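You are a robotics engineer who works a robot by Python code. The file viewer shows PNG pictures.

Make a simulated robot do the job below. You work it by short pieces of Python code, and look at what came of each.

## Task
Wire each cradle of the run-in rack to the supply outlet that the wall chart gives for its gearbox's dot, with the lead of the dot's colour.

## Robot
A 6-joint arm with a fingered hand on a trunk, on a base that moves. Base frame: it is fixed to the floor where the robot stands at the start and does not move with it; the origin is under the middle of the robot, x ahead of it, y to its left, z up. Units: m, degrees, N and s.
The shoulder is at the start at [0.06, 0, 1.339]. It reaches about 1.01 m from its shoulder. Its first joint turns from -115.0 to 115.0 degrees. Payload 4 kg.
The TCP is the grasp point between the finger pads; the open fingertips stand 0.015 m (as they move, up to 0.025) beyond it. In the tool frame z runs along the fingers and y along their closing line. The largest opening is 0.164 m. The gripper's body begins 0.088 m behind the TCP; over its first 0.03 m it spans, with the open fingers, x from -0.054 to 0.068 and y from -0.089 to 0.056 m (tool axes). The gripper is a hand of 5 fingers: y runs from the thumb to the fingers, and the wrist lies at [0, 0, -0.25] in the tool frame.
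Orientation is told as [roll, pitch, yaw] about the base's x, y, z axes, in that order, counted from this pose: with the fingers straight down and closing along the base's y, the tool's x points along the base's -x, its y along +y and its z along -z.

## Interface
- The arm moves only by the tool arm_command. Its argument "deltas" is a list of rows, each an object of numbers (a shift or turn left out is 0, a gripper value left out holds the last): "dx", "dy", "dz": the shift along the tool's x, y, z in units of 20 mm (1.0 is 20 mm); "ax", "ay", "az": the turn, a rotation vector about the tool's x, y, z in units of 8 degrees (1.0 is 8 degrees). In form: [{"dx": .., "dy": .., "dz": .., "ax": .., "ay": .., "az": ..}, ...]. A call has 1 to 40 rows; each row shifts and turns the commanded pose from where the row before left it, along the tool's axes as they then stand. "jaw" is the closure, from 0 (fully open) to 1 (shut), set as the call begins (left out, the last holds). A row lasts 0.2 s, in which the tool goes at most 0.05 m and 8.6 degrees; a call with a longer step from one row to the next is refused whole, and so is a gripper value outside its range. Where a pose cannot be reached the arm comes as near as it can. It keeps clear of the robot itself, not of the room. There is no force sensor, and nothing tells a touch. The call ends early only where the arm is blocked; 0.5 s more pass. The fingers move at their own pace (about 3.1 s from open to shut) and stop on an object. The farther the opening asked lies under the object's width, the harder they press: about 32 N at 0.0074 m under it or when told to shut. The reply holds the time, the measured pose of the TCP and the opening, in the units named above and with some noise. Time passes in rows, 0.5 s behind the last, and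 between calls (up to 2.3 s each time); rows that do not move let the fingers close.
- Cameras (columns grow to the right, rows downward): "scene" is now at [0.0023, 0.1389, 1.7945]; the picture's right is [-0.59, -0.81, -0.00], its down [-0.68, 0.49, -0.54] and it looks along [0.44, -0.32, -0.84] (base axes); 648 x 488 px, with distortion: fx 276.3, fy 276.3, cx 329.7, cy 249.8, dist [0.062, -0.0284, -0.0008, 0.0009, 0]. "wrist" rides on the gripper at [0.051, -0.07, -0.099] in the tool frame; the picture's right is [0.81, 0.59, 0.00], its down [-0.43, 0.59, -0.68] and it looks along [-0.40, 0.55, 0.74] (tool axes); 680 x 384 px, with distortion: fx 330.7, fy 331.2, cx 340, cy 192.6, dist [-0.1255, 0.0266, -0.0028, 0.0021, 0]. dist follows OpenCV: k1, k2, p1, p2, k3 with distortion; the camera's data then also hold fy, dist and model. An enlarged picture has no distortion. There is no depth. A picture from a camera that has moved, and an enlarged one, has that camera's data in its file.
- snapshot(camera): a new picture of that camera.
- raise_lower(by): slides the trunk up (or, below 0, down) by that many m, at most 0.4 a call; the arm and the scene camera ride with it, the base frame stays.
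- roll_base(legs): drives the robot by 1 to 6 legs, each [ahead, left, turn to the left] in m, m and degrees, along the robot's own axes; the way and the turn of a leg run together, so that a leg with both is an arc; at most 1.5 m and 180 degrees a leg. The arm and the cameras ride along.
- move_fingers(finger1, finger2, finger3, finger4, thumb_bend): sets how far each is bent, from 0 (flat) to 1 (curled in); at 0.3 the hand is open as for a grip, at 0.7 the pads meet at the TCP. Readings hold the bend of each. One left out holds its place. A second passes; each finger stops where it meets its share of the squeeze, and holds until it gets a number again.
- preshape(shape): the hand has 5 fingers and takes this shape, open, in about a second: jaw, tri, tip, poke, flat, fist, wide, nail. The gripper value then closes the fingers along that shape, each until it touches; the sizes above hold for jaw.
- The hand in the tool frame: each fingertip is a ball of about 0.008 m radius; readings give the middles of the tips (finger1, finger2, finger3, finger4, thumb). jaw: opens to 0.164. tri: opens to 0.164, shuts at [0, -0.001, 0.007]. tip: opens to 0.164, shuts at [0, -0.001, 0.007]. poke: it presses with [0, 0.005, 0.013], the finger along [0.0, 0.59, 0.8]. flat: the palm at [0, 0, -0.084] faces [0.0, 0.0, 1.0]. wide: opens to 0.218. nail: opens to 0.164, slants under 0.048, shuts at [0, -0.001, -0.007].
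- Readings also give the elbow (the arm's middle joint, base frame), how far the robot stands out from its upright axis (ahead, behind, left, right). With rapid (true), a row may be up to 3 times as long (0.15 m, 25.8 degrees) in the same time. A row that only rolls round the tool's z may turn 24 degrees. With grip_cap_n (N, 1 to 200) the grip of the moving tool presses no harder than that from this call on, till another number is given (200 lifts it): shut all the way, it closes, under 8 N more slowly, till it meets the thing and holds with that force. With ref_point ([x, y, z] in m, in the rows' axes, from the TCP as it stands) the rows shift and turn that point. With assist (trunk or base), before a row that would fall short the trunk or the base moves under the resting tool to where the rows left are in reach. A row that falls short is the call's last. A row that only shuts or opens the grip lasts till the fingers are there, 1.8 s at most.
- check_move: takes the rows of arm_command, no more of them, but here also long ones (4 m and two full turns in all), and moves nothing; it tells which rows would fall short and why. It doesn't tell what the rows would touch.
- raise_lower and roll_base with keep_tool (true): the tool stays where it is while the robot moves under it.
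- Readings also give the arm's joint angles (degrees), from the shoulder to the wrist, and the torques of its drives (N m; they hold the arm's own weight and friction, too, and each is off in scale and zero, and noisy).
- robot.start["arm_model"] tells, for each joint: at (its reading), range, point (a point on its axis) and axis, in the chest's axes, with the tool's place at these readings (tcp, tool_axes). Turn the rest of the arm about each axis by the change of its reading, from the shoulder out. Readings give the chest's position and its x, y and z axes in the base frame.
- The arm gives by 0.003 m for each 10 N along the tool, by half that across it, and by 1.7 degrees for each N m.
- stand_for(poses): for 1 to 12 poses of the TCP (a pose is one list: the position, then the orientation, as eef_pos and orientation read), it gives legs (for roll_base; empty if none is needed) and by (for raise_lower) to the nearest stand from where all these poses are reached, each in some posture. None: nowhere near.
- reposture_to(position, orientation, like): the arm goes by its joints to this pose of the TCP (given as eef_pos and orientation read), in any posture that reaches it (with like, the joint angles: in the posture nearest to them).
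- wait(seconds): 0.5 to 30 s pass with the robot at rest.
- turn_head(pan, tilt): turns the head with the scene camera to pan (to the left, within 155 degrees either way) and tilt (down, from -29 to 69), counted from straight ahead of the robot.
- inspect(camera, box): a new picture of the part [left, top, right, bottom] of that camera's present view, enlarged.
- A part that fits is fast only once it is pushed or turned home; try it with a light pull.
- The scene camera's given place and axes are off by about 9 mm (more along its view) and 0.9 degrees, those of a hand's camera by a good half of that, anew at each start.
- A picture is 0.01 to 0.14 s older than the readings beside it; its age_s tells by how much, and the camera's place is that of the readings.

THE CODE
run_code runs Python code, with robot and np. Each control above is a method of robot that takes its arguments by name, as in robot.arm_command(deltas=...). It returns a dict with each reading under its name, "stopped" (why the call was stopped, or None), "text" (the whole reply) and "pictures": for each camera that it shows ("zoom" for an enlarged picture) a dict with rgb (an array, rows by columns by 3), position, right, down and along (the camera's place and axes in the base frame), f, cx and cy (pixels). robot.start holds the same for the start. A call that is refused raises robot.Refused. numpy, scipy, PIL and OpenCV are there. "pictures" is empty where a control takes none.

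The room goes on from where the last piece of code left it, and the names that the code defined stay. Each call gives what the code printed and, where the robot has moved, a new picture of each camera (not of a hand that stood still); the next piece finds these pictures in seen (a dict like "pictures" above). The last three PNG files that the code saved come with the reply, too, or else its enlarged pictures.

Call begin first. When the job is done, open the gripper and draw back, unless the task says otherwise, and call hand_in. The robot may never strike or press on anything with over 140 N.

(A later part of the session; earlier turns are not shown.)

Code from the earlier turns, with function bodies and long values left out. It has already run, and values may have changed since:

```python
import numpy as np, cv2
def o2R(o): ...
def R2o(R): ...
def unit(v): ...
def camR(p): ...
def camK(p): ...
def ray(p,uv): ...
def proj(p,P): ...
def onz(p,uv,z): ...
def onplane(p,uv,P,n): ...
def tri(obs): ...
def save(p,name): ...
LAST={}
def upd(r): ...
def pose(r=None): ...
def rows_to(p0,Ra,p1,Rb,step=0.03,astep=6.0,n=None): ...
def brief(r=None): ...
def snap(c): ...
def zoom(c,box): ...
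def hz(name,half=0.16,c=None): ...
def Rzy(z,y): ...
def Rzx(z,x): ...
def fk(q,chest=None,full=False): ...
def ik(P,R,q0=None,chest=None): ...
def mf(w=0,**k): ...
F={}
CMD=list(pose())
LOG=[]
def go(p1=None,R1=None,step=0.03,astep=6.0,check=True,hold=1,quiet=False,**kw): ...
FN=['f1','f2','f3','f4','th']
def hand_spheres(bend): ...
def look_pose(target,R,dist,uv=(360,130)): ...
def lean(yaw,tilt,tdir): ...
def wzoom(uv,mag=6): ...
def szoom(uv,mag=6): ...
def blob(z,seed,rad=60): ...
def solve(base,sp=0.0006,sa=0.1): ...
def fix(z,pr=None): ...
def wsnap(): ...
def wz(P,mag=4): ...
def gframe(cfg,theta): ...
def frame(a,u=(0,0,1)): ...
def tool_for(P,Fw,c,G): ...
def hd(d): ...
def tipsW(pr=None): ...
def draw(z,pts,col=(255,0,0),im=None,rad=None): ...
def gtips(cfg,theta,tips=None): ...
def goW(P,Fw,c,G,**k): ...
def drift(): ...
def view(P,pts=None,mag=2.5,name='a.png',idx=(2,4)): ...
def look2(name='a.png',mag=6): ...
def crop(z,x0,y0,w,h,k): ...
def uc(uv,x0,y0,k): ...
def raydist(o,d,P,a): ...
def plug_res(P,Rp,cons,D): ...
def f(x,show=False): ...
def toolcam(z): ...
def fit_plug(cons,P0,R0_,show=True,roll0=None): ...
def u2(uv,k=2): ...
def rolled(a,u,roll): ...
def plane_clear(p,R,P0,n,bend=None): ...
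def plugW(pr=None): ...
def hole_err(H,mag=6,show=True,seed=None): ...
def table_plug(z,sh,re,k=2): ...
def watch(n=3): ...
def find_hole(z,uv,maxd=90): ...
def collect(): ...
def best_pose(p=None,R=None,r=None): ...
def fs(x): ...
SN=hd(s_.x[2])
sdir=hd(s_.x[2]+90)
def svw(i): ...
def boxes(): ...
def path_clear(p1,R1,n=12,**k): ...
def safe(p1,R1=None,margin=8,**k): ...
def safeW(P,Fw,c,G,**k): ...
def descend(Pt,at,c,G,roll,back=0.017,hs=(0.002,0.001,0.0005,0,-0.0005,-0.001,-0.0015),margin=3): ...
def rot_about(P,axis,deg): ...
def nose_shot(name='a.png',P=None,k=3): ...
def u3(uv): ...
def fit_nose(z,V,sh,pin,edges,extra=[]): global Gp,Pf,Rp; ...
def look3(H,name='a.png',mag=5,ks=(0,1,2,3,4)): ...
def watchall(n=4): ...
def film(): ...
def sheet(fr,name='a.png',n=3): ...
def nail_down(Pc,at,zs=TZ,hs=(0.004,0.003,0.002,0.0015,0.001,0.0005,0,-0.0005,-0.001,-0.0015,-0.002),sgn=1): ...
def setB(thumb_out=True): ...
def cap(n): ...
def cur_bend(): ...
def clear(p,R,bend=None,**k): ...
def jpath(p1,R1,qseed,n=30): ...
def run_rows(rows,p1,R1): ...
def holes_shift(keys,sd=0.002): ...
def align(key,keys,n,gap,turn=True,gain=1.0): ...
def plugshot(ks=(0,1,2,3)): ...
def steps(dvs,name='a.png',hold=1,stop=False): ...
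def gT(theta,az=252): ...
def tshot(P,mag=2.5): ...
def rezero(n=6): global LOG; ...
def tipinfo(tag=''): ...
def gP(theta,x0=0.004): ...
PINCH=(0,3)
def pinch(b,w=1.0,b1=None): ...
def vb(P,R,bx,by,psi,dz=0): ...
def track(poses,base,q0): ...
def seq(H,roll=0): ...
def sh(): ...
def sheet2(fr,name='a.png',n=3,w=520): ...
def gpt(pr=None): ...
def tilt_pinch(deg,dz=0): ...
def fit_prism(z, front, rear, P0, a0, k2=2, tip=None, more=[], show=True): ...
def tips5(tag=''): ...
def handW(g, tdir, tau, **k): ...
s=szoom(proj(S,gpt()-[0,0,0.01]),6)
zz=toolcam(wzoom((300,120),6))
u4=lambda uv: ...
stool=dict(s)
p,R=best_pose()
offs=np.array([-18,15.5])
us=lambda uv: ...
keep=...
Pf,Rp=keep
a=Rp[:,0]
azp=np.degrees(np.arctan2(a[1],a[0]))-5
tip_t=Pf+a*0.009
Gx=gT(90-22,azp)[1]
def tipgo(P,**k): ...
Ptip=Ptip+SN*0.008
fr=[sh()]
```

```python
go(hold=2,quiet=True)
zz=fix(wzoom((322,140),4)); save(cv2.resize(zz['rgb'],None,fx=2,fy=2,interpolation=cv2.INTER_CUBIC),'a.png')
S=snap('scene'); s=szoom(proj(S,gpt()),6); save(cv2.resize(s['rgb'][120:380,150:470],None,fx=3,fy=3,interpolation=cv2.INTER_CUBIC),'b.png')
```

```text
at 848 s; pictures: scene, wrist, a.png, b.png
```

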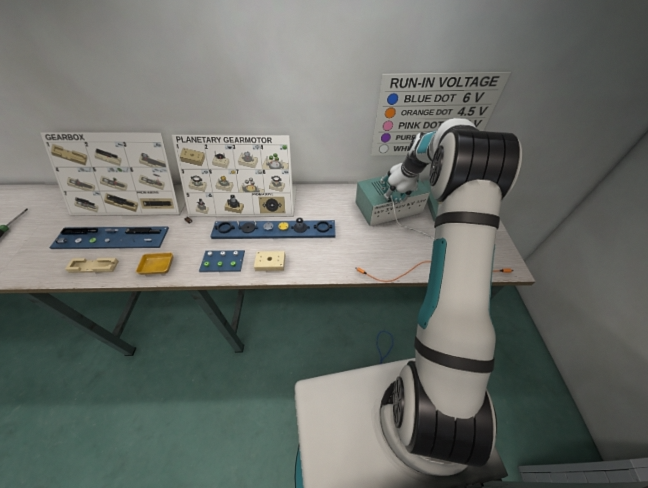

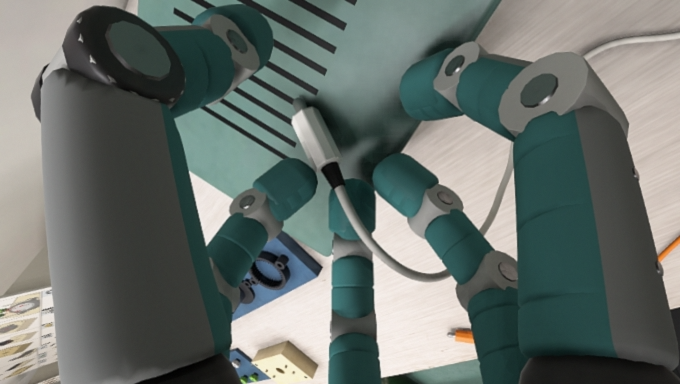

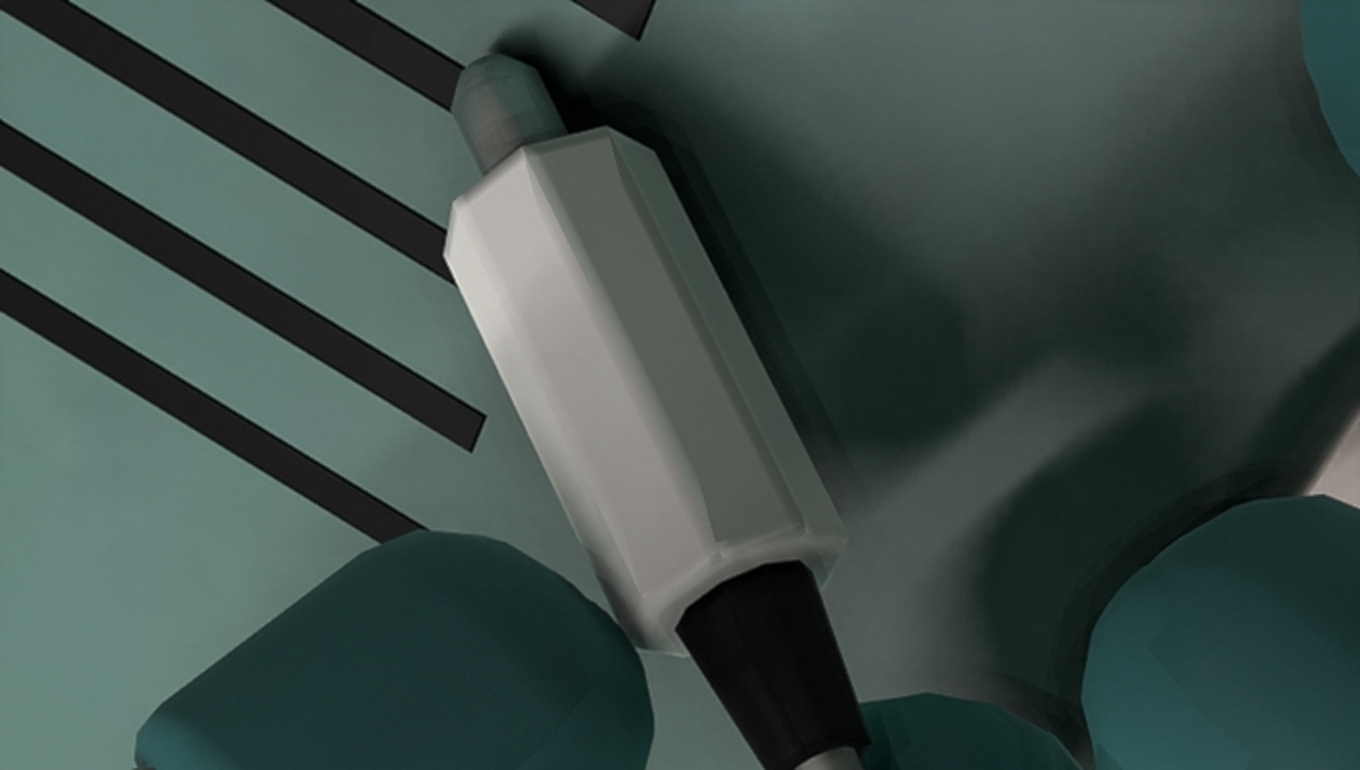

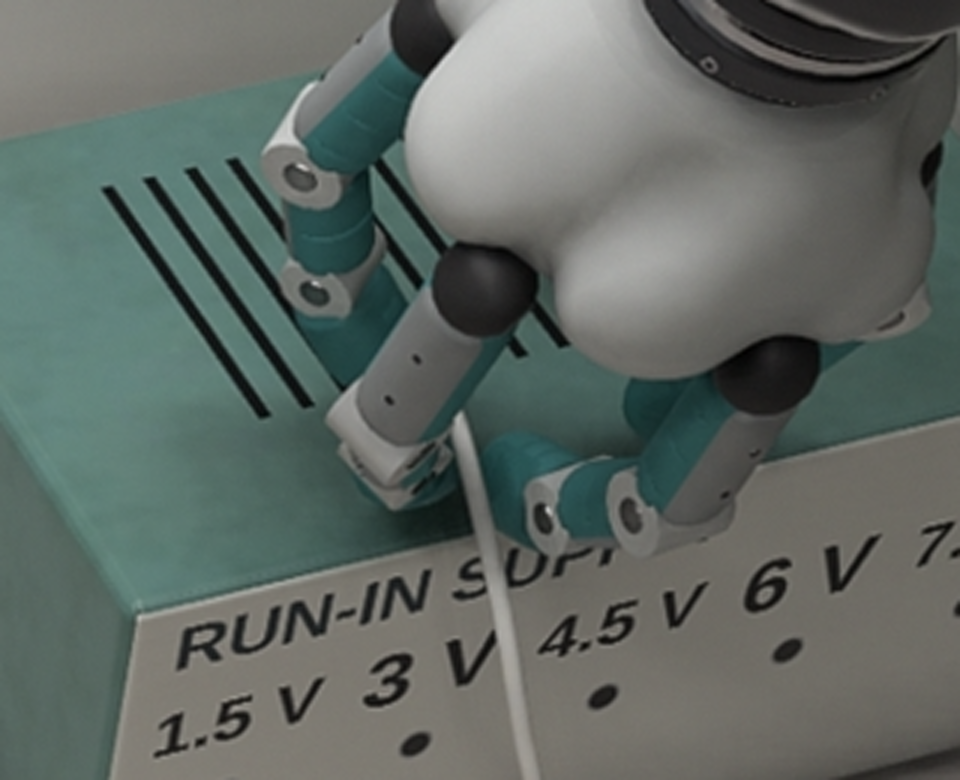

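```python
p,R=best_pose()
Pq,Rq=fit_prism(zz,{0:(444,256),1:(454,203),2:(524,147),3:(608,126),4:(656,152)},{1:(646,602),2:(717,547),3:(806,528),4:(846,540)},p+R@Pf,R@Rp[:,0])
def rel(Pq,a,pr=None):
    Fq=frame(a) if abs(a[2])<0.95 else frame(a,[1,0,0])
    for i,t in enumerate(tipsW(pr)):
        v=(t-Pq)@Fq*1000; print('  ',FN[i],'along',v[0].round(1),'left/up',v[1:].round(1),'perp',np.hypot(*v[1:]).round(1),'z',t[2].round(4))
rel(Pq,Rq[:,0]); at_=R.T@Rq[:,0]; print('theta',np.degrees(np.arccos(at_[2])),'az',np.degrees(np.arctan2(at_[1],at_[0])),'tip z',(Pq+Rq[:,0]*0.008)[2])
```

```text
P [ 0.7014 -0.1623  0.9196] a [ 0.839 -0.113 -0.533] head -7.6 elev -32.2 rms 0.9 sd [0.14 0.37 0.61] [0.5 0.5] sg 1
   f1 along -28.0 left/up [-48.4  -4.7] perp 48.7 z 0.9306
   f2 along -41.2 left/up [-15.1 -15.6] perp 21.7 z 0.9284
   f3 along -38.5 left/up [  2.9 -10.5] perp 10.9 z 0.9312
   f4 along -26.0 left/up [11.5  8.8] perp 14.5 z 0.941
   th along 3.2 left/up [-25.3  41.8] perp 48.9 z 0.9533
theta 37.24537320262604 az -98.10801122052915 tip z 0.9153623099246648
at 848 s; pictures: none, as the robot has not moved
```

```python
fr=[]
for k in (dict(finger3=0.62,finger4=0.58),dict(finger3=0.55,finger2=0.64)):
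    upd(robot.move_fingers(**k)); upd(robot.wait(seconds=0.5)); tips5(k); fr.append(sh())
go(CMD[0]+[0,0,0.01],step=0.004,quiet=True); fr.append(sh())
sheet2(fr)
```

```text
{'finger3': 0.62, 'finger4': 0.58} [0.55, 0.66, 0.62, 0.57, 0.45] [[0.0, -37.6, 12.2], [-0.6, -9.9, -13.0], [0.1, 14.0, -20.2], [0.6, 33.5, 10.7], [-0.5, 0.2, 59.6]] err [ 1.5 -2.2 -1. ] tq -25.51 -12.68
{'finger3': 0.55, 'finger2': 0.64} [0.55, 0.64, 0.55, 0.57, 0.45] [[0.0, -37.6, 12.2], [0.5, -11.9, -16.0], [0.2, 23.1, -30.9], [0.6, 33.5, 10.7], [-1.4, -0.6, 59.5]] err [ 1.5 -2.2 -1. ] tq -25.46 -13.57
at 852 s; pictures: scene, wrist, a.png
```

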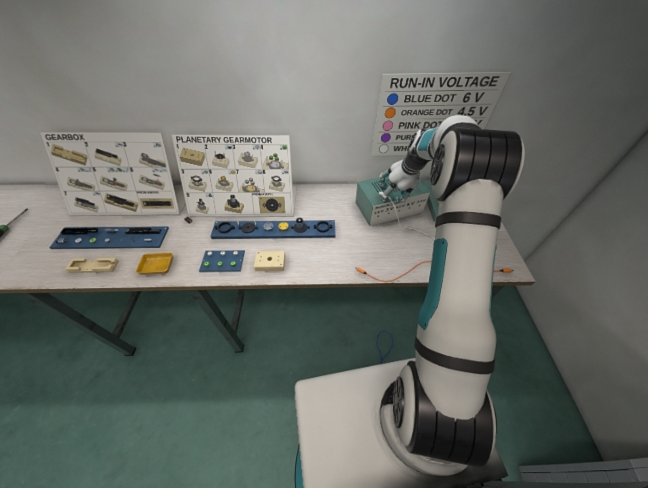

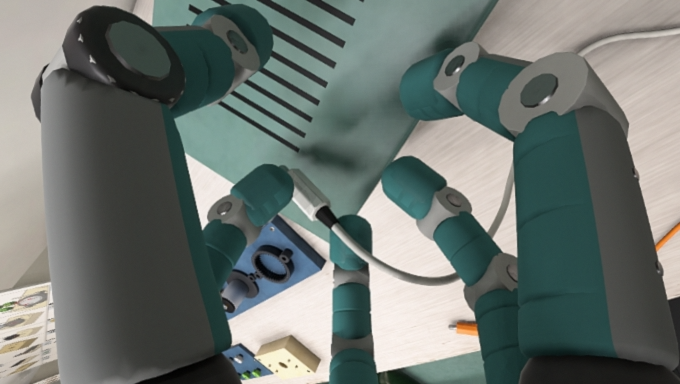

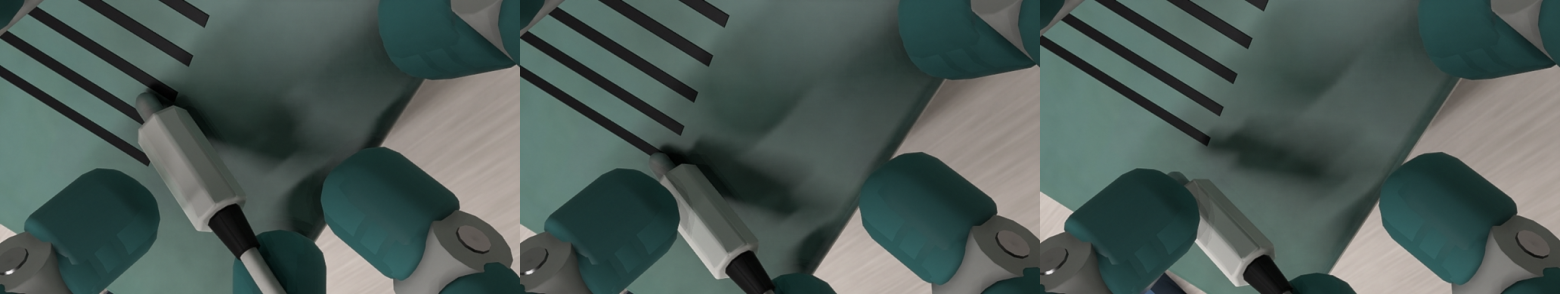

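```python
fr=[]
t3=np.array(LAST['fingertips'][2]); T3=CMD[0]+CMD[1]@t3; print(T3,(T3-F['s15'])@SN,(T3-F['s15'])@sdir)
T3n=F['s15']-sdir*0.04+SN*0.016; T3n[2]=0.935
go(CMD[0]+(T3n-T3),step=0.004,quiet=True); fr.append(snap('wrist')['rgb']); print(clear(*CMD)[0])
Gv=gT(90,azp+18)[1]
safeW(T3n,frame(SN),t3,Gv,step=0.004,astep=2,margin=3,quiet=True); fr.append(snap('wrist')['rgb'])
T3n[2]=0.9245
safeW(T3n,frame(SN),t3,Gv,step=0.003,astep=2,margin=0,quiet=True,hold=2); fr.append(snap('wrist')['rgb']); print(clear(*CMD)[0],LAST['joint angles'])
sheet2(fr)
```

```text
[ 0.6515 -0.1322  0.9393] 0.0010862976663201284 -0.013246784792290108
(10.1, 'supply', 'f2.3.00')
(1.7, 'supply', 'f1.3.00') [16.8, 72.0, 0.0, 27.3, 0.3, 80.0, 167.9]
at 860 s; pictures: scene, wrist, a.png
```

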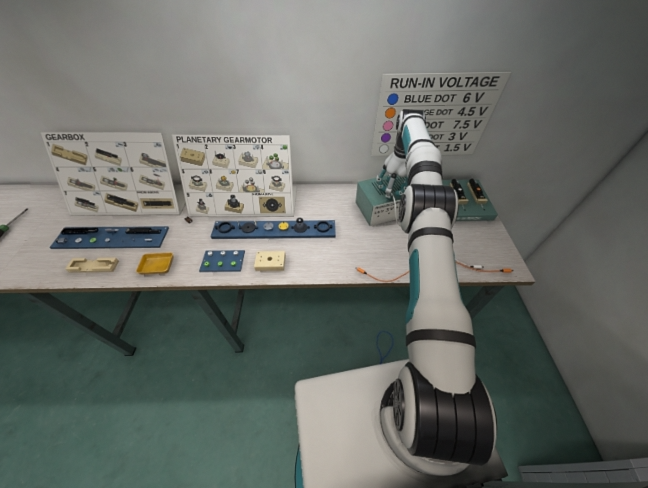

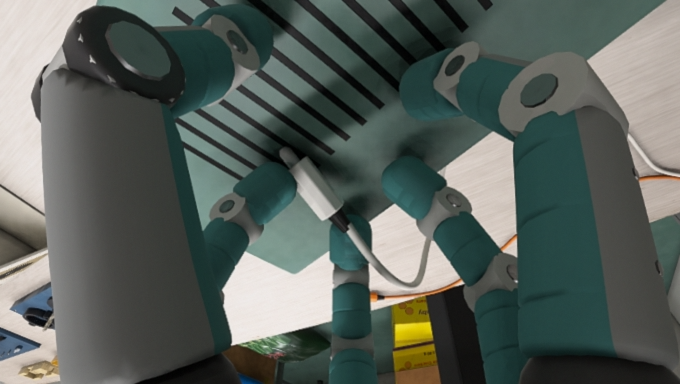

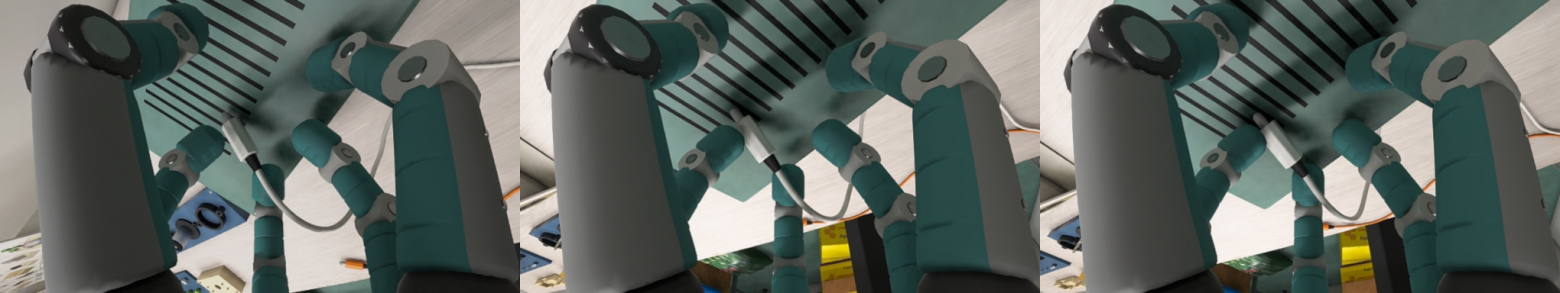

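```python
fr=[]
for k in (dict(finger3=0.5),dict(finger3=0.45),dict(finger3=0.4)):
    upd(robot.move_fingers(**k)); fr.append(snap('wrist')['rgb'])
sheet2(fr)
```

```text
at 863 s; pictures: scene, wrist, a.png
```

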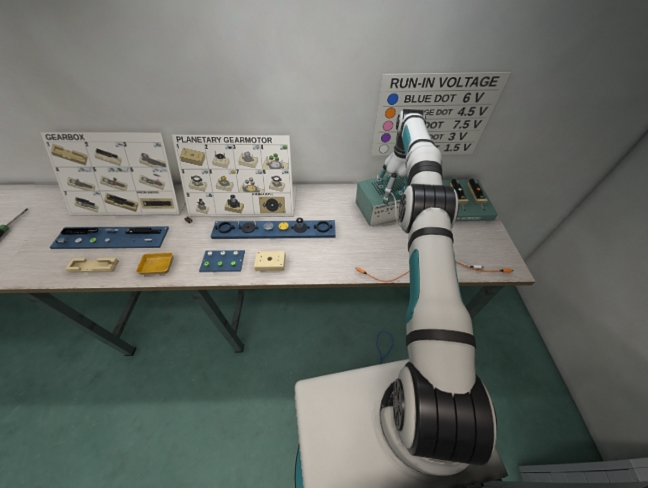

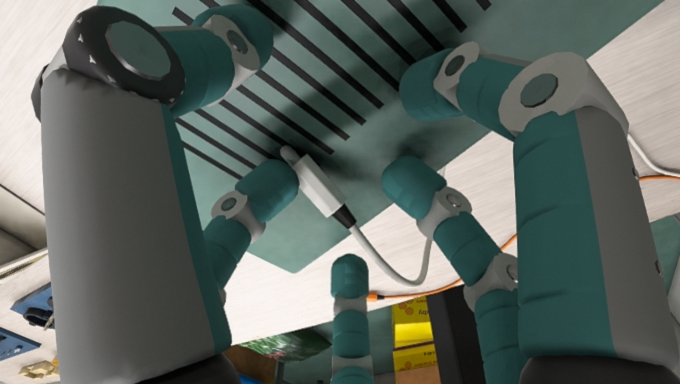

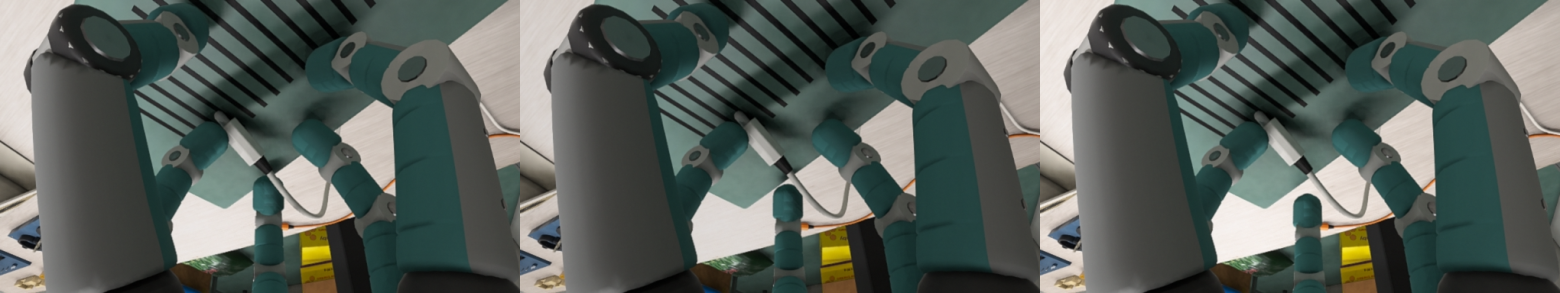

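```python
upd(robot.move_fingers(finger4=0.52,finger2=0.58))
go(CMD[0]+[0,0,0.012]-SN*0.012+sdir*0.015,step=0.004,quiet=True,hold=3); go(hold=2,quiet=True); go(hold=2,quiet=True)
w=wsnap(); P0=F['s15']-sdir*0.04+SN*0.04; P0[2]=0.925
zz=tshot(P0,3.5)
S=snap('scene'); s=szoom(proj(S,P0),6); save(cv2.resize(s['rgb'][120:380,150:470],None,fx=3,fy=3,interpolation=cv2.INTER_CUBIC),'b.png')
```

```text
at 867 s; pictures: scene, wrist, a.png, b.png
```

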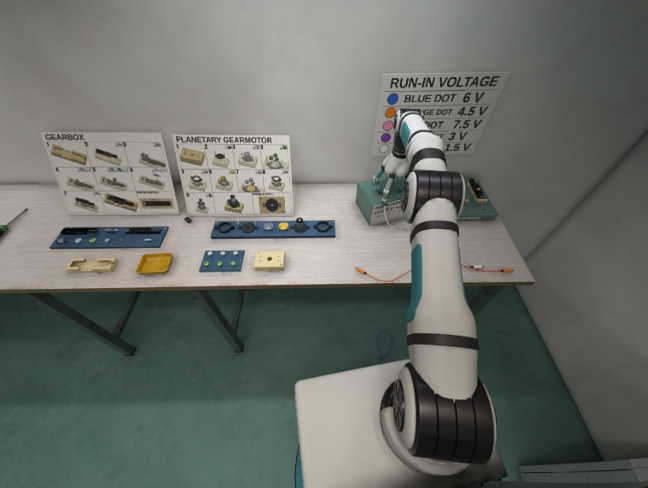

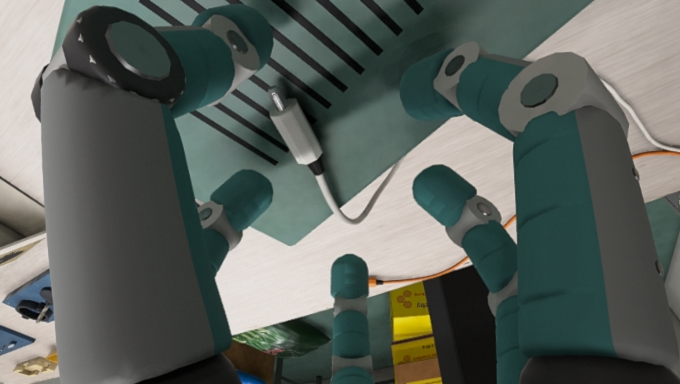

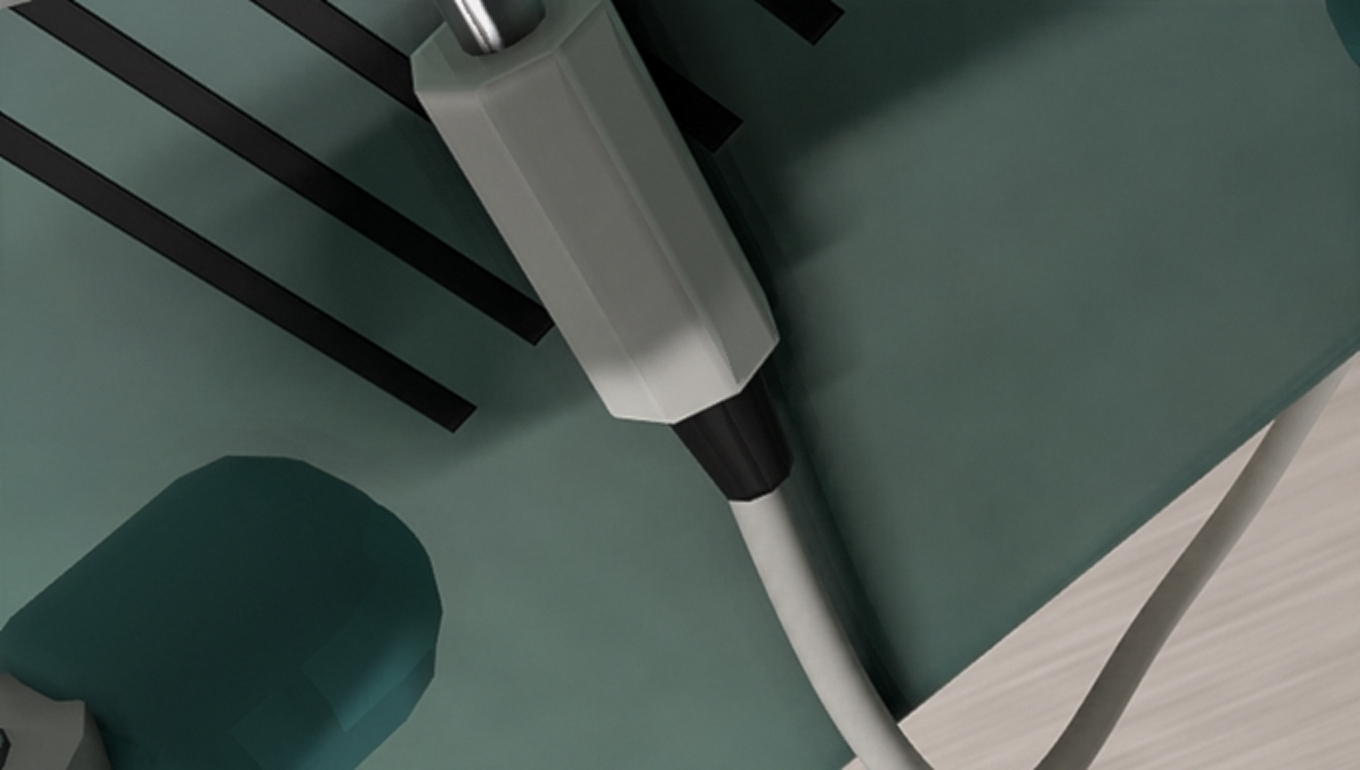

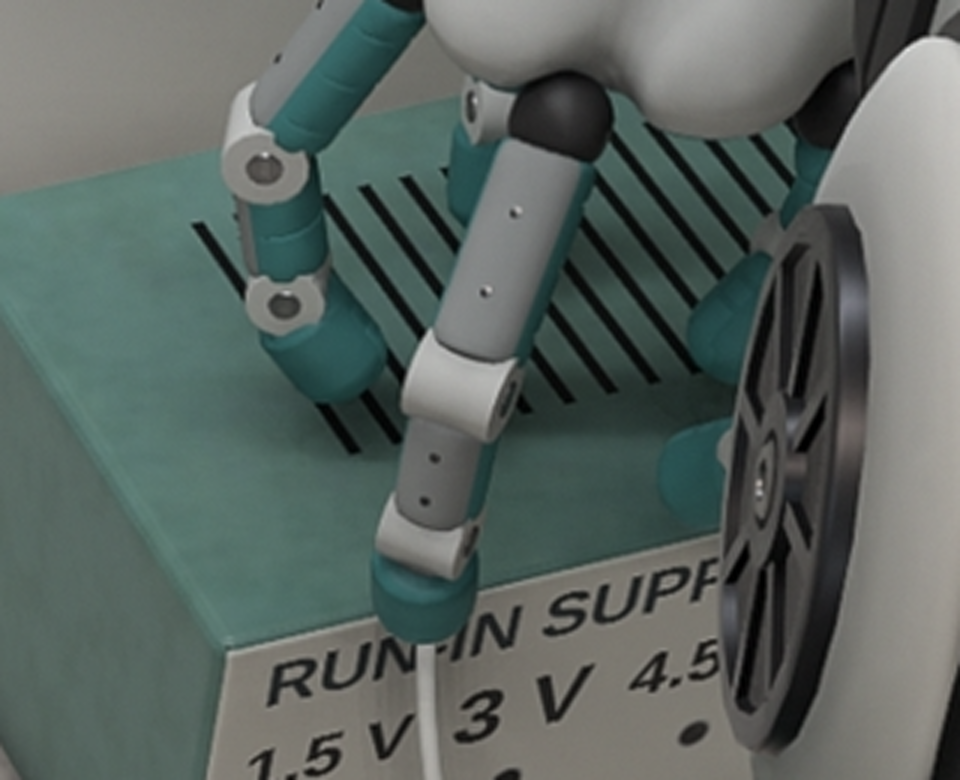

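```python
zz=fix(wzoom((297,133),4)); save(cv2.resize(zz['rgb'],None,fx=2,fy=2,interpolation=cv2.INTER_CUBIC),'a.png')
go(CMD[0]+[0,0,0.02]-SN*0.03,step=0.006,quiet=True)
cap(20); mf(2.5,f1=0.56,f2=1.0,f3=0.56,f4=0.56,th=0.2)
```

```text
{'f1': 0.56, 'f2': 1.0, 'f3': 0.56, 'f4': 0.56, 'th': 0.2} -> [0.56, 1.0, 0.56, 0.56, 0.3] [[0.0349, -0.0112, 0.0068], [-0.0116, -0.0174, -0.0465], [-0.022, 0.0295, 0.0066], [-0.0353, -0.0115, 0.007], [-0.0005, -0.108, -0.0028]] 0.0877
at 873 s; pictures: scene, wrist, a.png
```

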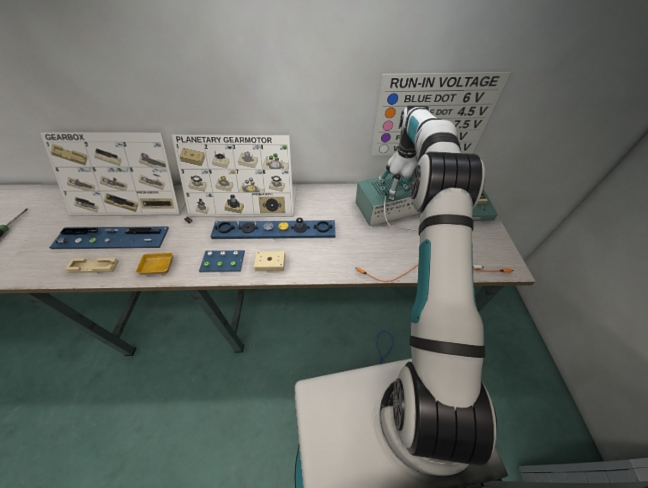

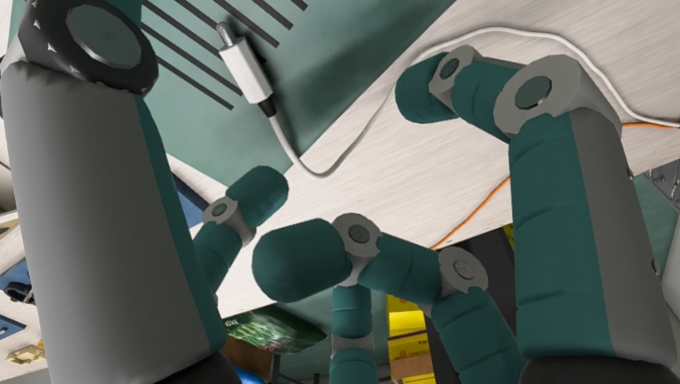

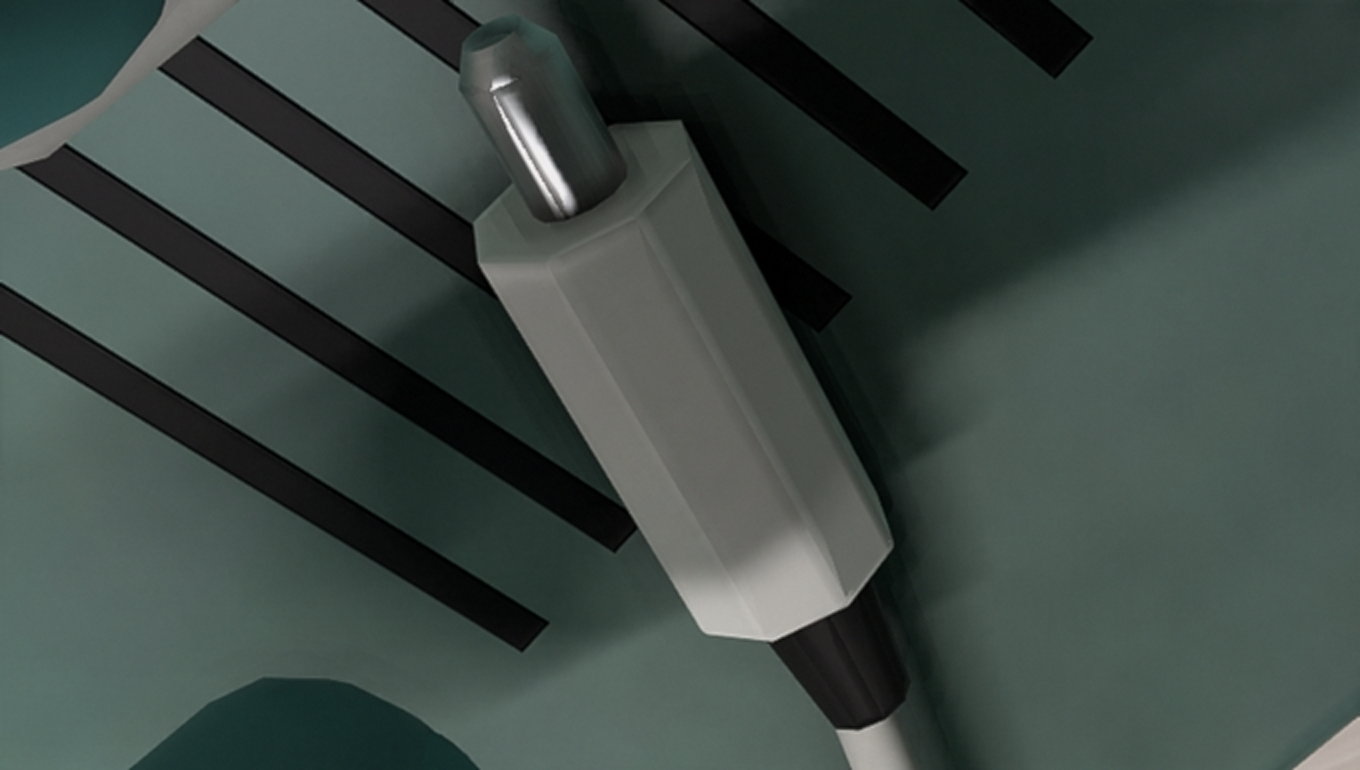

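```python
Pq,Rq=fit_prism(zz,{0:(474,222),1:(479,263),2:(549,262),3:(637,223),4:(692,160),5:(681,121)},{1:(704,632),2:(772,642),3:(847,605),4:(893,546)},P0+SN*0.02,hd(-10))
aq=Rq[:,0]; print('rear',Pq-aq*0.026,(Pq-aq*0.026-F['s15'])@SN,(Pq-F['s15'])@sdir)
bnd=[0.675,1.0,0.675,0.675,0.2]
def gA(theta,az=234,x0=-0.004):
    th=np.radians(theta); a_=np.radians(az); e=np.array([np.cos(a_),np.sin(a_),0]); z=np.array([0,0,1.])
    a=np.sin(th)*e+np.cos(th)*z; u=np.cos(th)*e-np.sin(th)*z
    return 0.0068*z+x0*e,np.array([a,np.cross(u,a),u]).T
for th_ in (50,40,30):
    c,G=gA(th_); pr=tool_for(Pq-aq*0.016,frame(aq),c,G)
    print(th_,clear(*pr,bend=bnd)[:2],ik(*pr,[20,43,0,100,100,25,70]))
    for rl in (0,-20):
        pr=tool_for(F['s15']-SN*0.016,rolled(SN,[0,0,1],rl),c,G); print('    ',rl,clear(*pr,bend=bnd)[:2],ik(*pr,[20,43,0,100,120,25,50]))
```

```text
P [ 0.7179 -0.1606  0.9208] a [ 0.942 -0.334  0.023] head -19.5 elev 1.3 rms 0.62 sd [0.13 0.21 0.4 ] [0.3 0.2] sg 1
rear [ 0.6934 -0.1519  0.9202] 0.039565621020628765 -0.05126624090785962
50 [(-2.8, 'supply', 'f1.3.00'), (111.2, 'table', 'f1.3.00')] (array([ 13.3,  42.8,   0. ,  91.6, 136.4,  -5.9,  84.2]), 0.0)
     0 [(-10.8, 'supply', 'th.3.00'), (44.8, 'table', 'f1.3.00')] (array([ 20. ,  43.5,   0. , 102.9,  98.6,  18.2,  94.3]), 0.0)
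     -20 [(-3.2, 'supply', 'f4.3.00'), (40.6, 'table', 'f3.3.00')] (array([ 14.7,  42.1,   0. , 107.7, 164. ,  13.5,  21.2]), 3.03)
40 [(-2.7, 'supply', 'f1.3.00'), (111.3, 'table', 'f1.3.00')] (array([ 15.8,  42.4,   0. ,  97.1, 164. ,   9.3,  54.2]), 5.89)
     0 [(-1.5, 'supply', 'f4.3.00'), (44.9, 'table', 'f1.3.00')] (array([ 21.8,  44.9,   0. , 107.3, 126.4,  28.9,  65.3]), 0.0)
     -20 [(-1.5, 'supply', 'f4.3.00'), (40.6, 'table', 'f3.3.00')] (array([ 16.2,  44. ,   0. , 111.8, 164. ,  29.3,  19.3]), 0.74)
30 [(-3.9, 'supply', 'f2.1.00'), (110.0, 'table', 'f2.1.00')] (array([ 17.3,  43.7,   0. , 101.4, 164. ,  25. ,  51.6]), 9.15)
     0 [(0.6, 'supply', 'f4.3.00'), (44.9, 'table', 'f2.1.00')] (array([ 23.4,  48.1,   0. , 109.7, 137. ,  42.4,  53.3]), 0.0)
     -20 [(0.6, 'supply', 'f4.3.00'), (39.7, 'table', 'f3.2.00')] (array([ 18.5,  47.7,   0. , 113.4, 159.5,  44.1,  20.6]), 0.0)
at 873 s; pictures: none, as the robot has not moved
```

```python
for th_ in (55,48,42,35):
    c,G=gP(th_); pr=tool_for(Pq-aq*0.013+[0,0,0.006],frame(hd(-19.5)),c,G)
    print(th_,[ (b3,clear(*pr,bend=[0.64,1.0,b3,0.64,0.2])[0]) for b3 in (0.1,0.2,0.3)],ik(*pr,[20,43,0,100,100,25,70]))
    for base in [(-0.084,0.037,0),(-0.06,0.2,0),(-0.06,0.3,-15)]:
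        ps=[tool_for(Pq+[0,0,0.03],frame(hd(-19.5)),*gP(t)) for t in (90,75,60,th_)]+[pr,tool_for(F['s15']-SN*0.013,frame(SN),*gT(th_))]
        print('   ',base,track(ps,base,[17,60,0,50,0,70,150])[3:])
```

```text
55 [(0.1, (4.6, 'supply', 'f1.3.00')), (0.2, (-0.6, 'supply', 'f3.1.75')), (0.3, (-7.9, 'supply', 'f3.3.00'))] (array([ 13.3,  43.4,   0. ,  87.3, 164. , -14.7,  20.6]), 0.53)
    (-0.084, 0.037, 0) [([16, 43, 0, 85, 10, 16, 172], 5.21), ([16, 43, 0, 88, 11, 13, 172], 4.75), ([19, 44, 0, 100, 75, 16, 101], 0.0)]
    (-0.06, 0.2, 0) [([28, 48, 0, 74, 13, 23, 161], 0.0), ([28, 49, 0, 78, 16, 20, 158], 0.0), ([35, 50, 0, 88, 59, 28, 105], 0.0)]
    (-0.06, 0.3, -15) [([19, 86, 0, 2, 10, 67, 162], 11.72), ([20, 88, 0, 2, 10, 68, 162], 14.28), ([26, 57, 0, 74, 49, 35, 111], 0.0)]
48 [(0.1, (2.9, 'supply', 'f3.1.50')), (0.2, (-2.5, 'supply', 'f3.1.50')), (0.3, (-10.6, 'supply', 'f3.3.00'))] (array([ 13.2,  42.3,   0. ,  92.8, 125.7,  -5.1,  59. ]), 0.0)
    (-0.084, 0.037, 0) [([15, 41, 0, 91, 11, 5, 172], 3.95), ([15, 42, 0, 94, 11, 1, 172], 3.47), ([20, 44, 0, 104, 107, 20, 67], 0.0)]
    (-0.06, 0.2, 0) [([28, 47, 0, 81, 30, 12, 144], 0.0), ([29, 47, 0, 84, 41, 10, 133], 0.0), ([36, 50, 0, 92, 79, 29, 84], 0.0)]
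    (-0.06, 0.3, -15) [([20, 86, 0, 2, 14, 64, 160], 16.89), ([21, 88, 0, 2, 14, 65, 159], 19.42), ([27, 57, 0, 77, 66, 35, 94], 0.0)]
42 [(0.1, (1.4, 'supply', 'f3.1.25')), (0.2, (-4.4, 'supply', 'f3.3.00')), (0.3, (-13.3, 'supply', 'f3.3.00'))] (array([ 13. ,  42.1,   0. ,  96.8,  35. ,  -8.3, 149.7]), 0.0)
    (-0.084, 0.037, 0) [([13, 41, 0, 94, 56, -6, 129], 0.0), ([13, 42, 0, 97, 35, -8, 150], 0.0), ([12, 42, 0, 107, 9, -12, 172], 17.89)]
    (-0.06, 0.2, 0) [([29, 46, 0, 86, 82, 7, 92], 0.0), ([29, 47, 0, 88, 110, 8, 64], 0.0), ([38, 51, 0, 94, 93, 33, 69], 0.0)]
    (-0.06, 0.3, -15) [([21, 87, 0, 2, 18, 61, 156], 21.17), ([22, 89, 0, 2, 18, 62, 155], 23.67), ([29, 58, 0, 80, 78, 37, 81], 0.0)]
35 [(0.1, (-0.6, 'supply', 'f3.1.25')), (0.2, (-8.0, 'supply', 'f3.3.00')), (0.3, (-16.8, 'supply', 'f3.3.00'))] (array([ 16.4,  42.5,   0. ,  99.2, 164. ,  15.2,  17.3]), 7.17)
    (-0.084, 0.037, 0) [([13, 41, 0, 98, 20, -16, 164], 0.0), ([13, 43, 0, 100, 17, -19, 168], 0.0), ([11, 43, 0, 110, 8, -22, 172], 21.12)]
    (-0.06, 0.2, 0) [([26, 46, 0, 90, 3, -10, 172], 6.29), ([26, 47, 0, 92, 3, -14, 172], 6.52), ([26, 47, 0, 105, -4, -22, 172], 28.05)]
    (-0.06, 0.3, -15) [([22, 88, 0, 2, 24, 58, 150], 25.92), ([23, 90, 0, 2, 26, 58, 148], 28.35), ([30, 59, 0, 82, 91, 42, 69], 0.0)]
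at 873 s; pictures: none, as the robot has not moved
```

```python
for th_ in (48,44,40,36):
    c,G=gP(th_); pr=tool_for(np.r_[(Pq-aq*0.013)[:2],0.9215+0.004],frame(hd(-19.5)),c,G)
    print(th_,[ (b2,clear(*pr,bend=[0.60,b2,1.0,0.60,0.2])[0]) for b2 in (0.1,0.25,0.35)])
    for base in [(-0.03,0.22,0),(-0.01,0.3,0)]:
        ps=[tool_for(Pq+[0,0,0.03],frame(hd(-19.5)),*gP(t)) for t in (90,75,60,th_)]+[pr,tool_for(F['s15']-SN*0.013,frame(SN),*gT(th_,280))]
        print('   ',base,track(ps,base,[17,60,0,50,0,70,150])[2:])
    print('   ins',clear(*tool_for(F['s15']-SN*0.0175,frame(SN),*gT(th_,280)),bend=[0.675,0.675,1.0,0.675,0.15])[:2])
```

```text
48 [(0.1, (5.5, 'supply', 'f1.3.00')), (0.25, (5.5, 'supply', 'f1.3.00')), (0.35, (5.5, 'supply', 'f1.3.00'))]
    (-0.03, 0.22, 0) [([31, 48, 0, 73, 12, 30, 160], 0.0), ([31, 44, 0, 85, 41, 12, 130], 0.0), ([32, 45, 0, 88, 56, 10, 115], 0.0), ([40, 49, 0, 94, 79, 31, 52], 0.0)]
    (-0.01, 0.3, 0) [([37, 53, 0, 64, 16, 35, 152], 0.0), ([38, 49, 0, 77, 43, 19, 124], 0.0), ([39, 49, 0, 80, 52, 16, 114], 0.0), ([47, 54, 0, 84, 68, 36, 59], 0.0)]
   ins [(5.0, 'supply', 'f1.3.00'), (39.0, 'table', 'f2.3.00')]
44 [(0.1, (5.7, 'supply', 'f1.3.00')), (0.25, (5.7, 'supply', 'f1.3.00')), (0.35, (4.6, 'supply', 'f2.3.00'))]
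    (-0.03, 0.22, 0) [([31, 48, 0, 73, 12, 30, 160], 0.0), ([32, 44, 0, 88, 73, 9, 99], 0.0), ([32, 45, 0, 91, 96, 9, 75], 0.0), ([41, 49, 0, 95, 88, 33, 43], 0.0)]
    (-0.01, 0.3, 0) [([37, 53, 0, 64, 16, 35, 152], 0.0), ([39, 48, 0, 80, 63, 16, 104], 0.0), ([39, 49, 0, 83, 76, 15, 91], 0.0), ([48, 54, 0, 86, 76, 38, 51], 0.0)]
   ins [(5.3, 'supply', 'f1.3.00'), (38.5, 'table', 'f2.3.00')]
40 [(0.1, (5.9, 'supply', 'f1.3.00')), (0.25, (5.9, 'supply', 'f1.3.00')), (0.35, (1.5, 'supply', 'f2.3.00'))]
    (-0.03, 0.22, 0) [([31, 48, 0, 73, 12, 30, 160], 0.0), ([32, 44, 0, 91, 111, 10, 61], 0.0), ([32, 45, 0, 93, 127, 12, 44], 0.0), ([42, 50, 0, 96, 95, 36, 36], 0.0)]
    (-0.01, 0.3, 0) [([37, 53, 0, 64, 16, 35, 152], 0.0), ([39, 48, 0, 83, 87, 15, 80], 0.0), ([40, 49, 0, 86, 100, 16, 66], 0.0), ([49, 55, 0, 87, 83, 41, 44], 0.0)]
   ins [(5.6, 'supply', 'f1.3.00'), (38.1, 'table', 'f2.3.00')]
36 [(0.1, (6.1, 'supply', 'f1.3.00')), (0.25, (6.1, 'supply', 'f1.3.00')), (0.35, (-1.8, 'supply', 'f2.3.00'))]
    (-0.03, 0.22, 0) [([31, 48, 0, 73, 12, 30, 160], 0.0), ([32, 44, 0, 93, 134, 14, 38], 0.0), ([32, 45, 0, 95, 142, 17, 29], 0.0), ([43, 51, 0, 97, 101, 40, 29], 0.0)]
    (-0.01, 0.3, 0) [([37, 53, 0, 64, 16, 35, 152], 0.0), ([40, 48, 0, 86, 109, 17, 58], 0.0), ([40, 49, 0, 88, 118, 19, 48], 0.0), ([50, 56, 0, 87, 89, 44, 38], 0.0)]
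   ins [(5.9, 'supply', 'f1.3.00'), (37.7, 'table', 'f2.3.00')]
at 873 s; pictures: none, as the robot has not moved
```

```python
S=snap('scene'); print('leg foot',onz(S,(240,350),0.0),onz(S,(130,353),0.0))
c,G=gP(65)
safeW(Pq-aq*0.05+[0,0,0.06],frame(hd(-5)),c,G,step=0.01,astep=4,hold=2)
mf(2.5,f2=0.3); mf(2.5,f3=1.0,f2=0.2,f1=0.6,f4=0.6,th=0.15)
r=upd(robot.roll_base(legs=[[0,0.21,0],[0.05,0,0]],keep_tool=True)); print(r['stopped'],r['robot x, y, heading'],r['joint angles'],(pose()[0]-CMD[0])*1000)
upd(robot.wait(seconds=1)); CMD[:]=pose(); LOG.clear()
c,G=gP(38); Fq=frame(hd(-19.5)); grip=Pq-aq*0.013; grip[2]=0.9215
safeW(grip+[0,0,0.025],Fq,c,G,step=0.01,astep=2.5,hold=3); go(hold=2,quiet=True); go(hold=2,quiet=True)
z2=tshot(Pq-aq*0.013,4)
```

```text
leg foot [0.5467 0.6156 0.    ] [0.6427 1.2133 0.    ]
t 874.9 err mm [ 0.3 -1.8 -0.7] deg [-0.2   0.02 -0.1 ] q [16.3, 37.5, 0.0, 85.1, 8.5, 33.0, 162.6] chest [-0.0828, 0.0334, 1.1391]
{'f2': 0.3} -> [0.56, 0.37, 0.56, 0.56, 0.3] [[0.0349, -0.0112, 0.0068], [0.0445, 0.0619, 0.0093], [-0.022, 0.0295, 0.0066], [-0.0353, -0.0115, 0.007], [-0.0005, -0.108, -0.0028]] 0.0877
{'f3': 1.0, 'f2': 0.2, 'f1': 0.6, 'f4': 0.6, 'th': 0.15} -> [0.6, 0.2, 1.0, 0.6, 0.2] [[0.0264, -0.0088, 0.0067], [0.0596, 0.0818, -0.0001], [0.0115, -0.0166, -0.0471], [-0.0265, -0.0095, 0.0074], [-0.0004, -0.114, -0.0075]] 0.0947
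None [-0.0378, 0.2479, 0.3] [35.7, 45.3, 0.0, 71.7, 18.5, 42.5, 137.9] [-0.8835 -3.4603 -0.779 ]
t 893.6 err mm [-0.4 -0.3  1.6] deg [0.16 0.16 0.3 ] q [34.5, 45.0, 0.0, 89.8, 114.9, 13.3, 55.0] chest [-0.0349, 0.2472, 1.141]
at 895 s; pictures: scene, wrist, a.png
```

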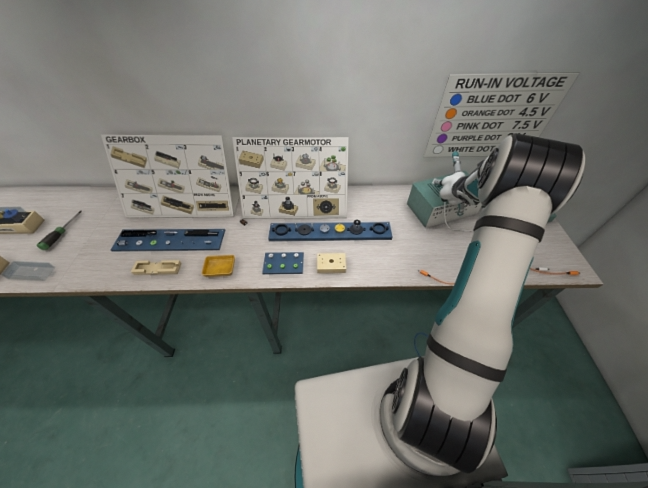

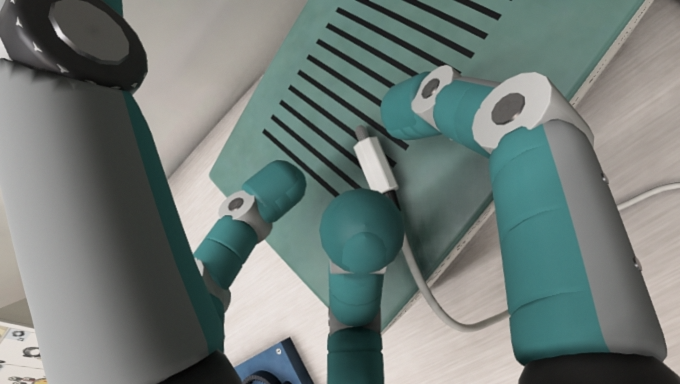

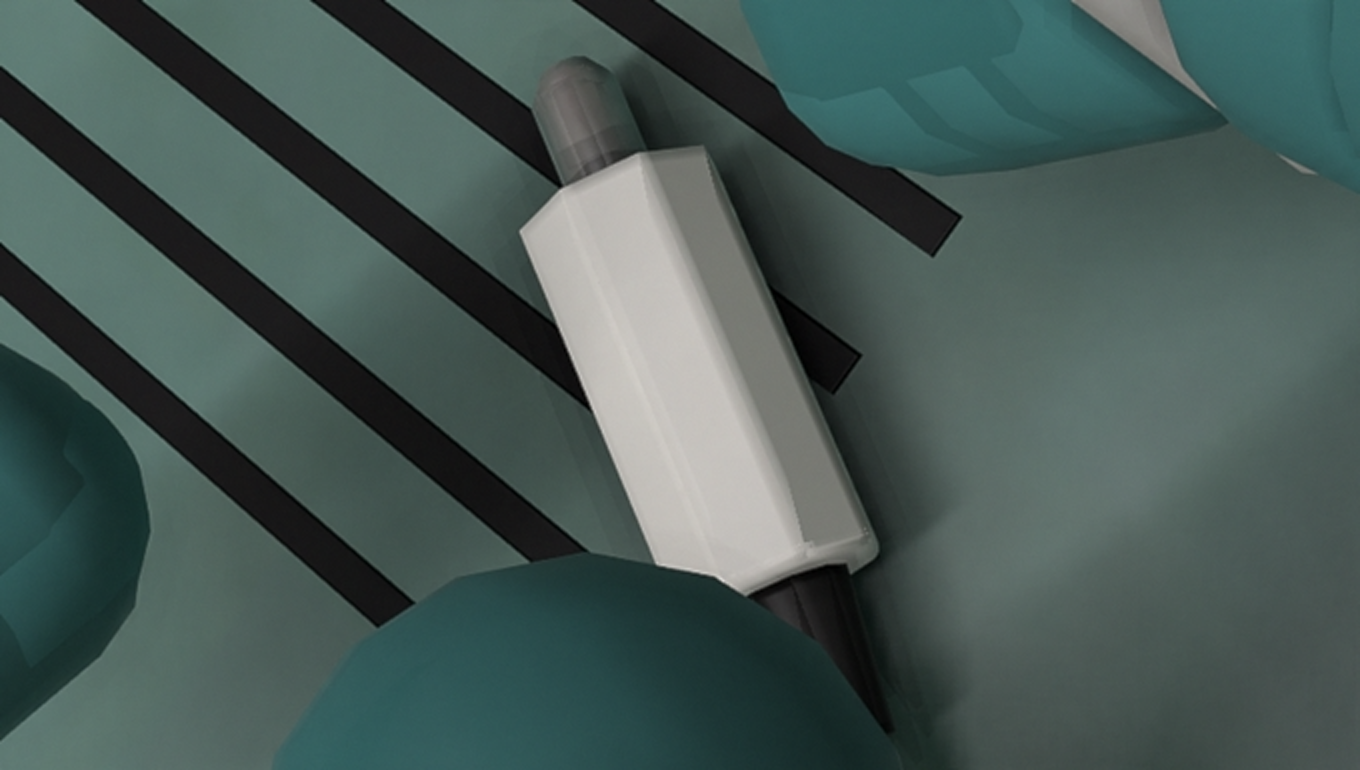

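```python
Pq2,Rq2=fit_prism(z2,{1:(520,233),2:(563,188),3:(639,153),4:(707,147)},{3:(805,545),4:(868,535)},Pq,aq)
mid=Pq2-Rq2[:,0]*0.013; o=np.array(z2['position']); mid2=o+(mid-o)*(0.9203-o[2])/(mid[2]-o[2]); print(mid,mid2,Pq-aq*0.013)
grip=mid2.copy(); grip[2]=0.9215
pinch(0.635)
def land(grip,Fq,hs=(0.003,0.0015,0.0007,0,-0.0005,-0.001,-0.0015)):
    safeW(grip+[0,0,0.012],Fq,c,G,step=0.004,astep=2,hold=3,margin=3,quiet=True); go(hold=2,quiet=True); go(hold=2,quiet=True)
    off=best_pose()[0]-CMD[0]; off[2]=0
    t0=[LAST['fingertips'][i] for i in PINCH]
    for h in hs:
        goW(grip+[0,0,h]-off,Fq,c,G,step=0.002,hold=2,quiet=True,check=False); tipinfo(h)
        if [LAST['fingertips'][i] for i in PINCH]!=t0: print('touch'); break
land(grip,Fq,(0.003,0.0015,0.0007,0,-0.0005))
print(tipsW()[[0,3]], clear(*CMD))
z=wz(grip,3); im=draw(z,[gpt(best_pose()),mid2]); save(cv2.resize(im,None,fx=2,fy=2,interpolation=cv2.INTER_CUBIC),'a.png')
```

```text
P [ 0.7169 -0.1614  0.9189] a [ 0.943 -0.326 -0.068] head -19.1 elev -3.9 rms 0.67 sd [0.47 0.15 0.87] [1.2 0.3] sg 1
[ 0.7047 -0.1572  0.9197] [ 0.7045 -0.1573  0.9203] [ 0.7056 -0.1563  0.9205]
0.003 bend [0.63, 0.63] gap 44.7 tips(a,l,u) [[2.4, -22.4, 2.2], [2.8, 22.3, 2.9]] err [0.2 0.4 1.2] tq -25.28 -12.65
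0.0015 bend [0.63, 0.63] gap 44.7 tips(a,l,u) [[2.4, -22.4, 2.2], [2.8, 22.3, 2.9]] err [-0.3  0.5  1. ] tq -24.93 -12.98
0.0007 bend [0.63, 0.63] gap 44.7 tips(a,l,u) [[2.4, -22.4, 2.2], [2.8, 22.3, 2.9]] err [-0.5  1.1  1.4] tq -25.55 -12.63
0 bend [0.63, 0.63] gap 44.7 tips(a,l,u) [[2.4, -22.4, 2.2], [2.8, 22.3, 2.9]] err [0.1 0.3 1.6] tq -25.24 -12.27
-0.0005 bend [0.63, 0.63] gap 44.7 tips(a,l,u) [[2.4, -22.4, 2.2], [2.8, 22.3, 2.9]] err [0.1 0.3 2.1] tq -25.25 -12.09
[[ 0.6996 -0.1785  0.9249]
 [ 0.7147 -0.1365  0.9256]] [(0.1, 'supply', 'f1.3.00'), (49.1, 'table', 'f2.3.00'), (115.2, 'wall', 'th.3.00'), (146.0, 'rack', 'f2.3.00')]
at 904 s; pictures: scene, wrist, a.png
```

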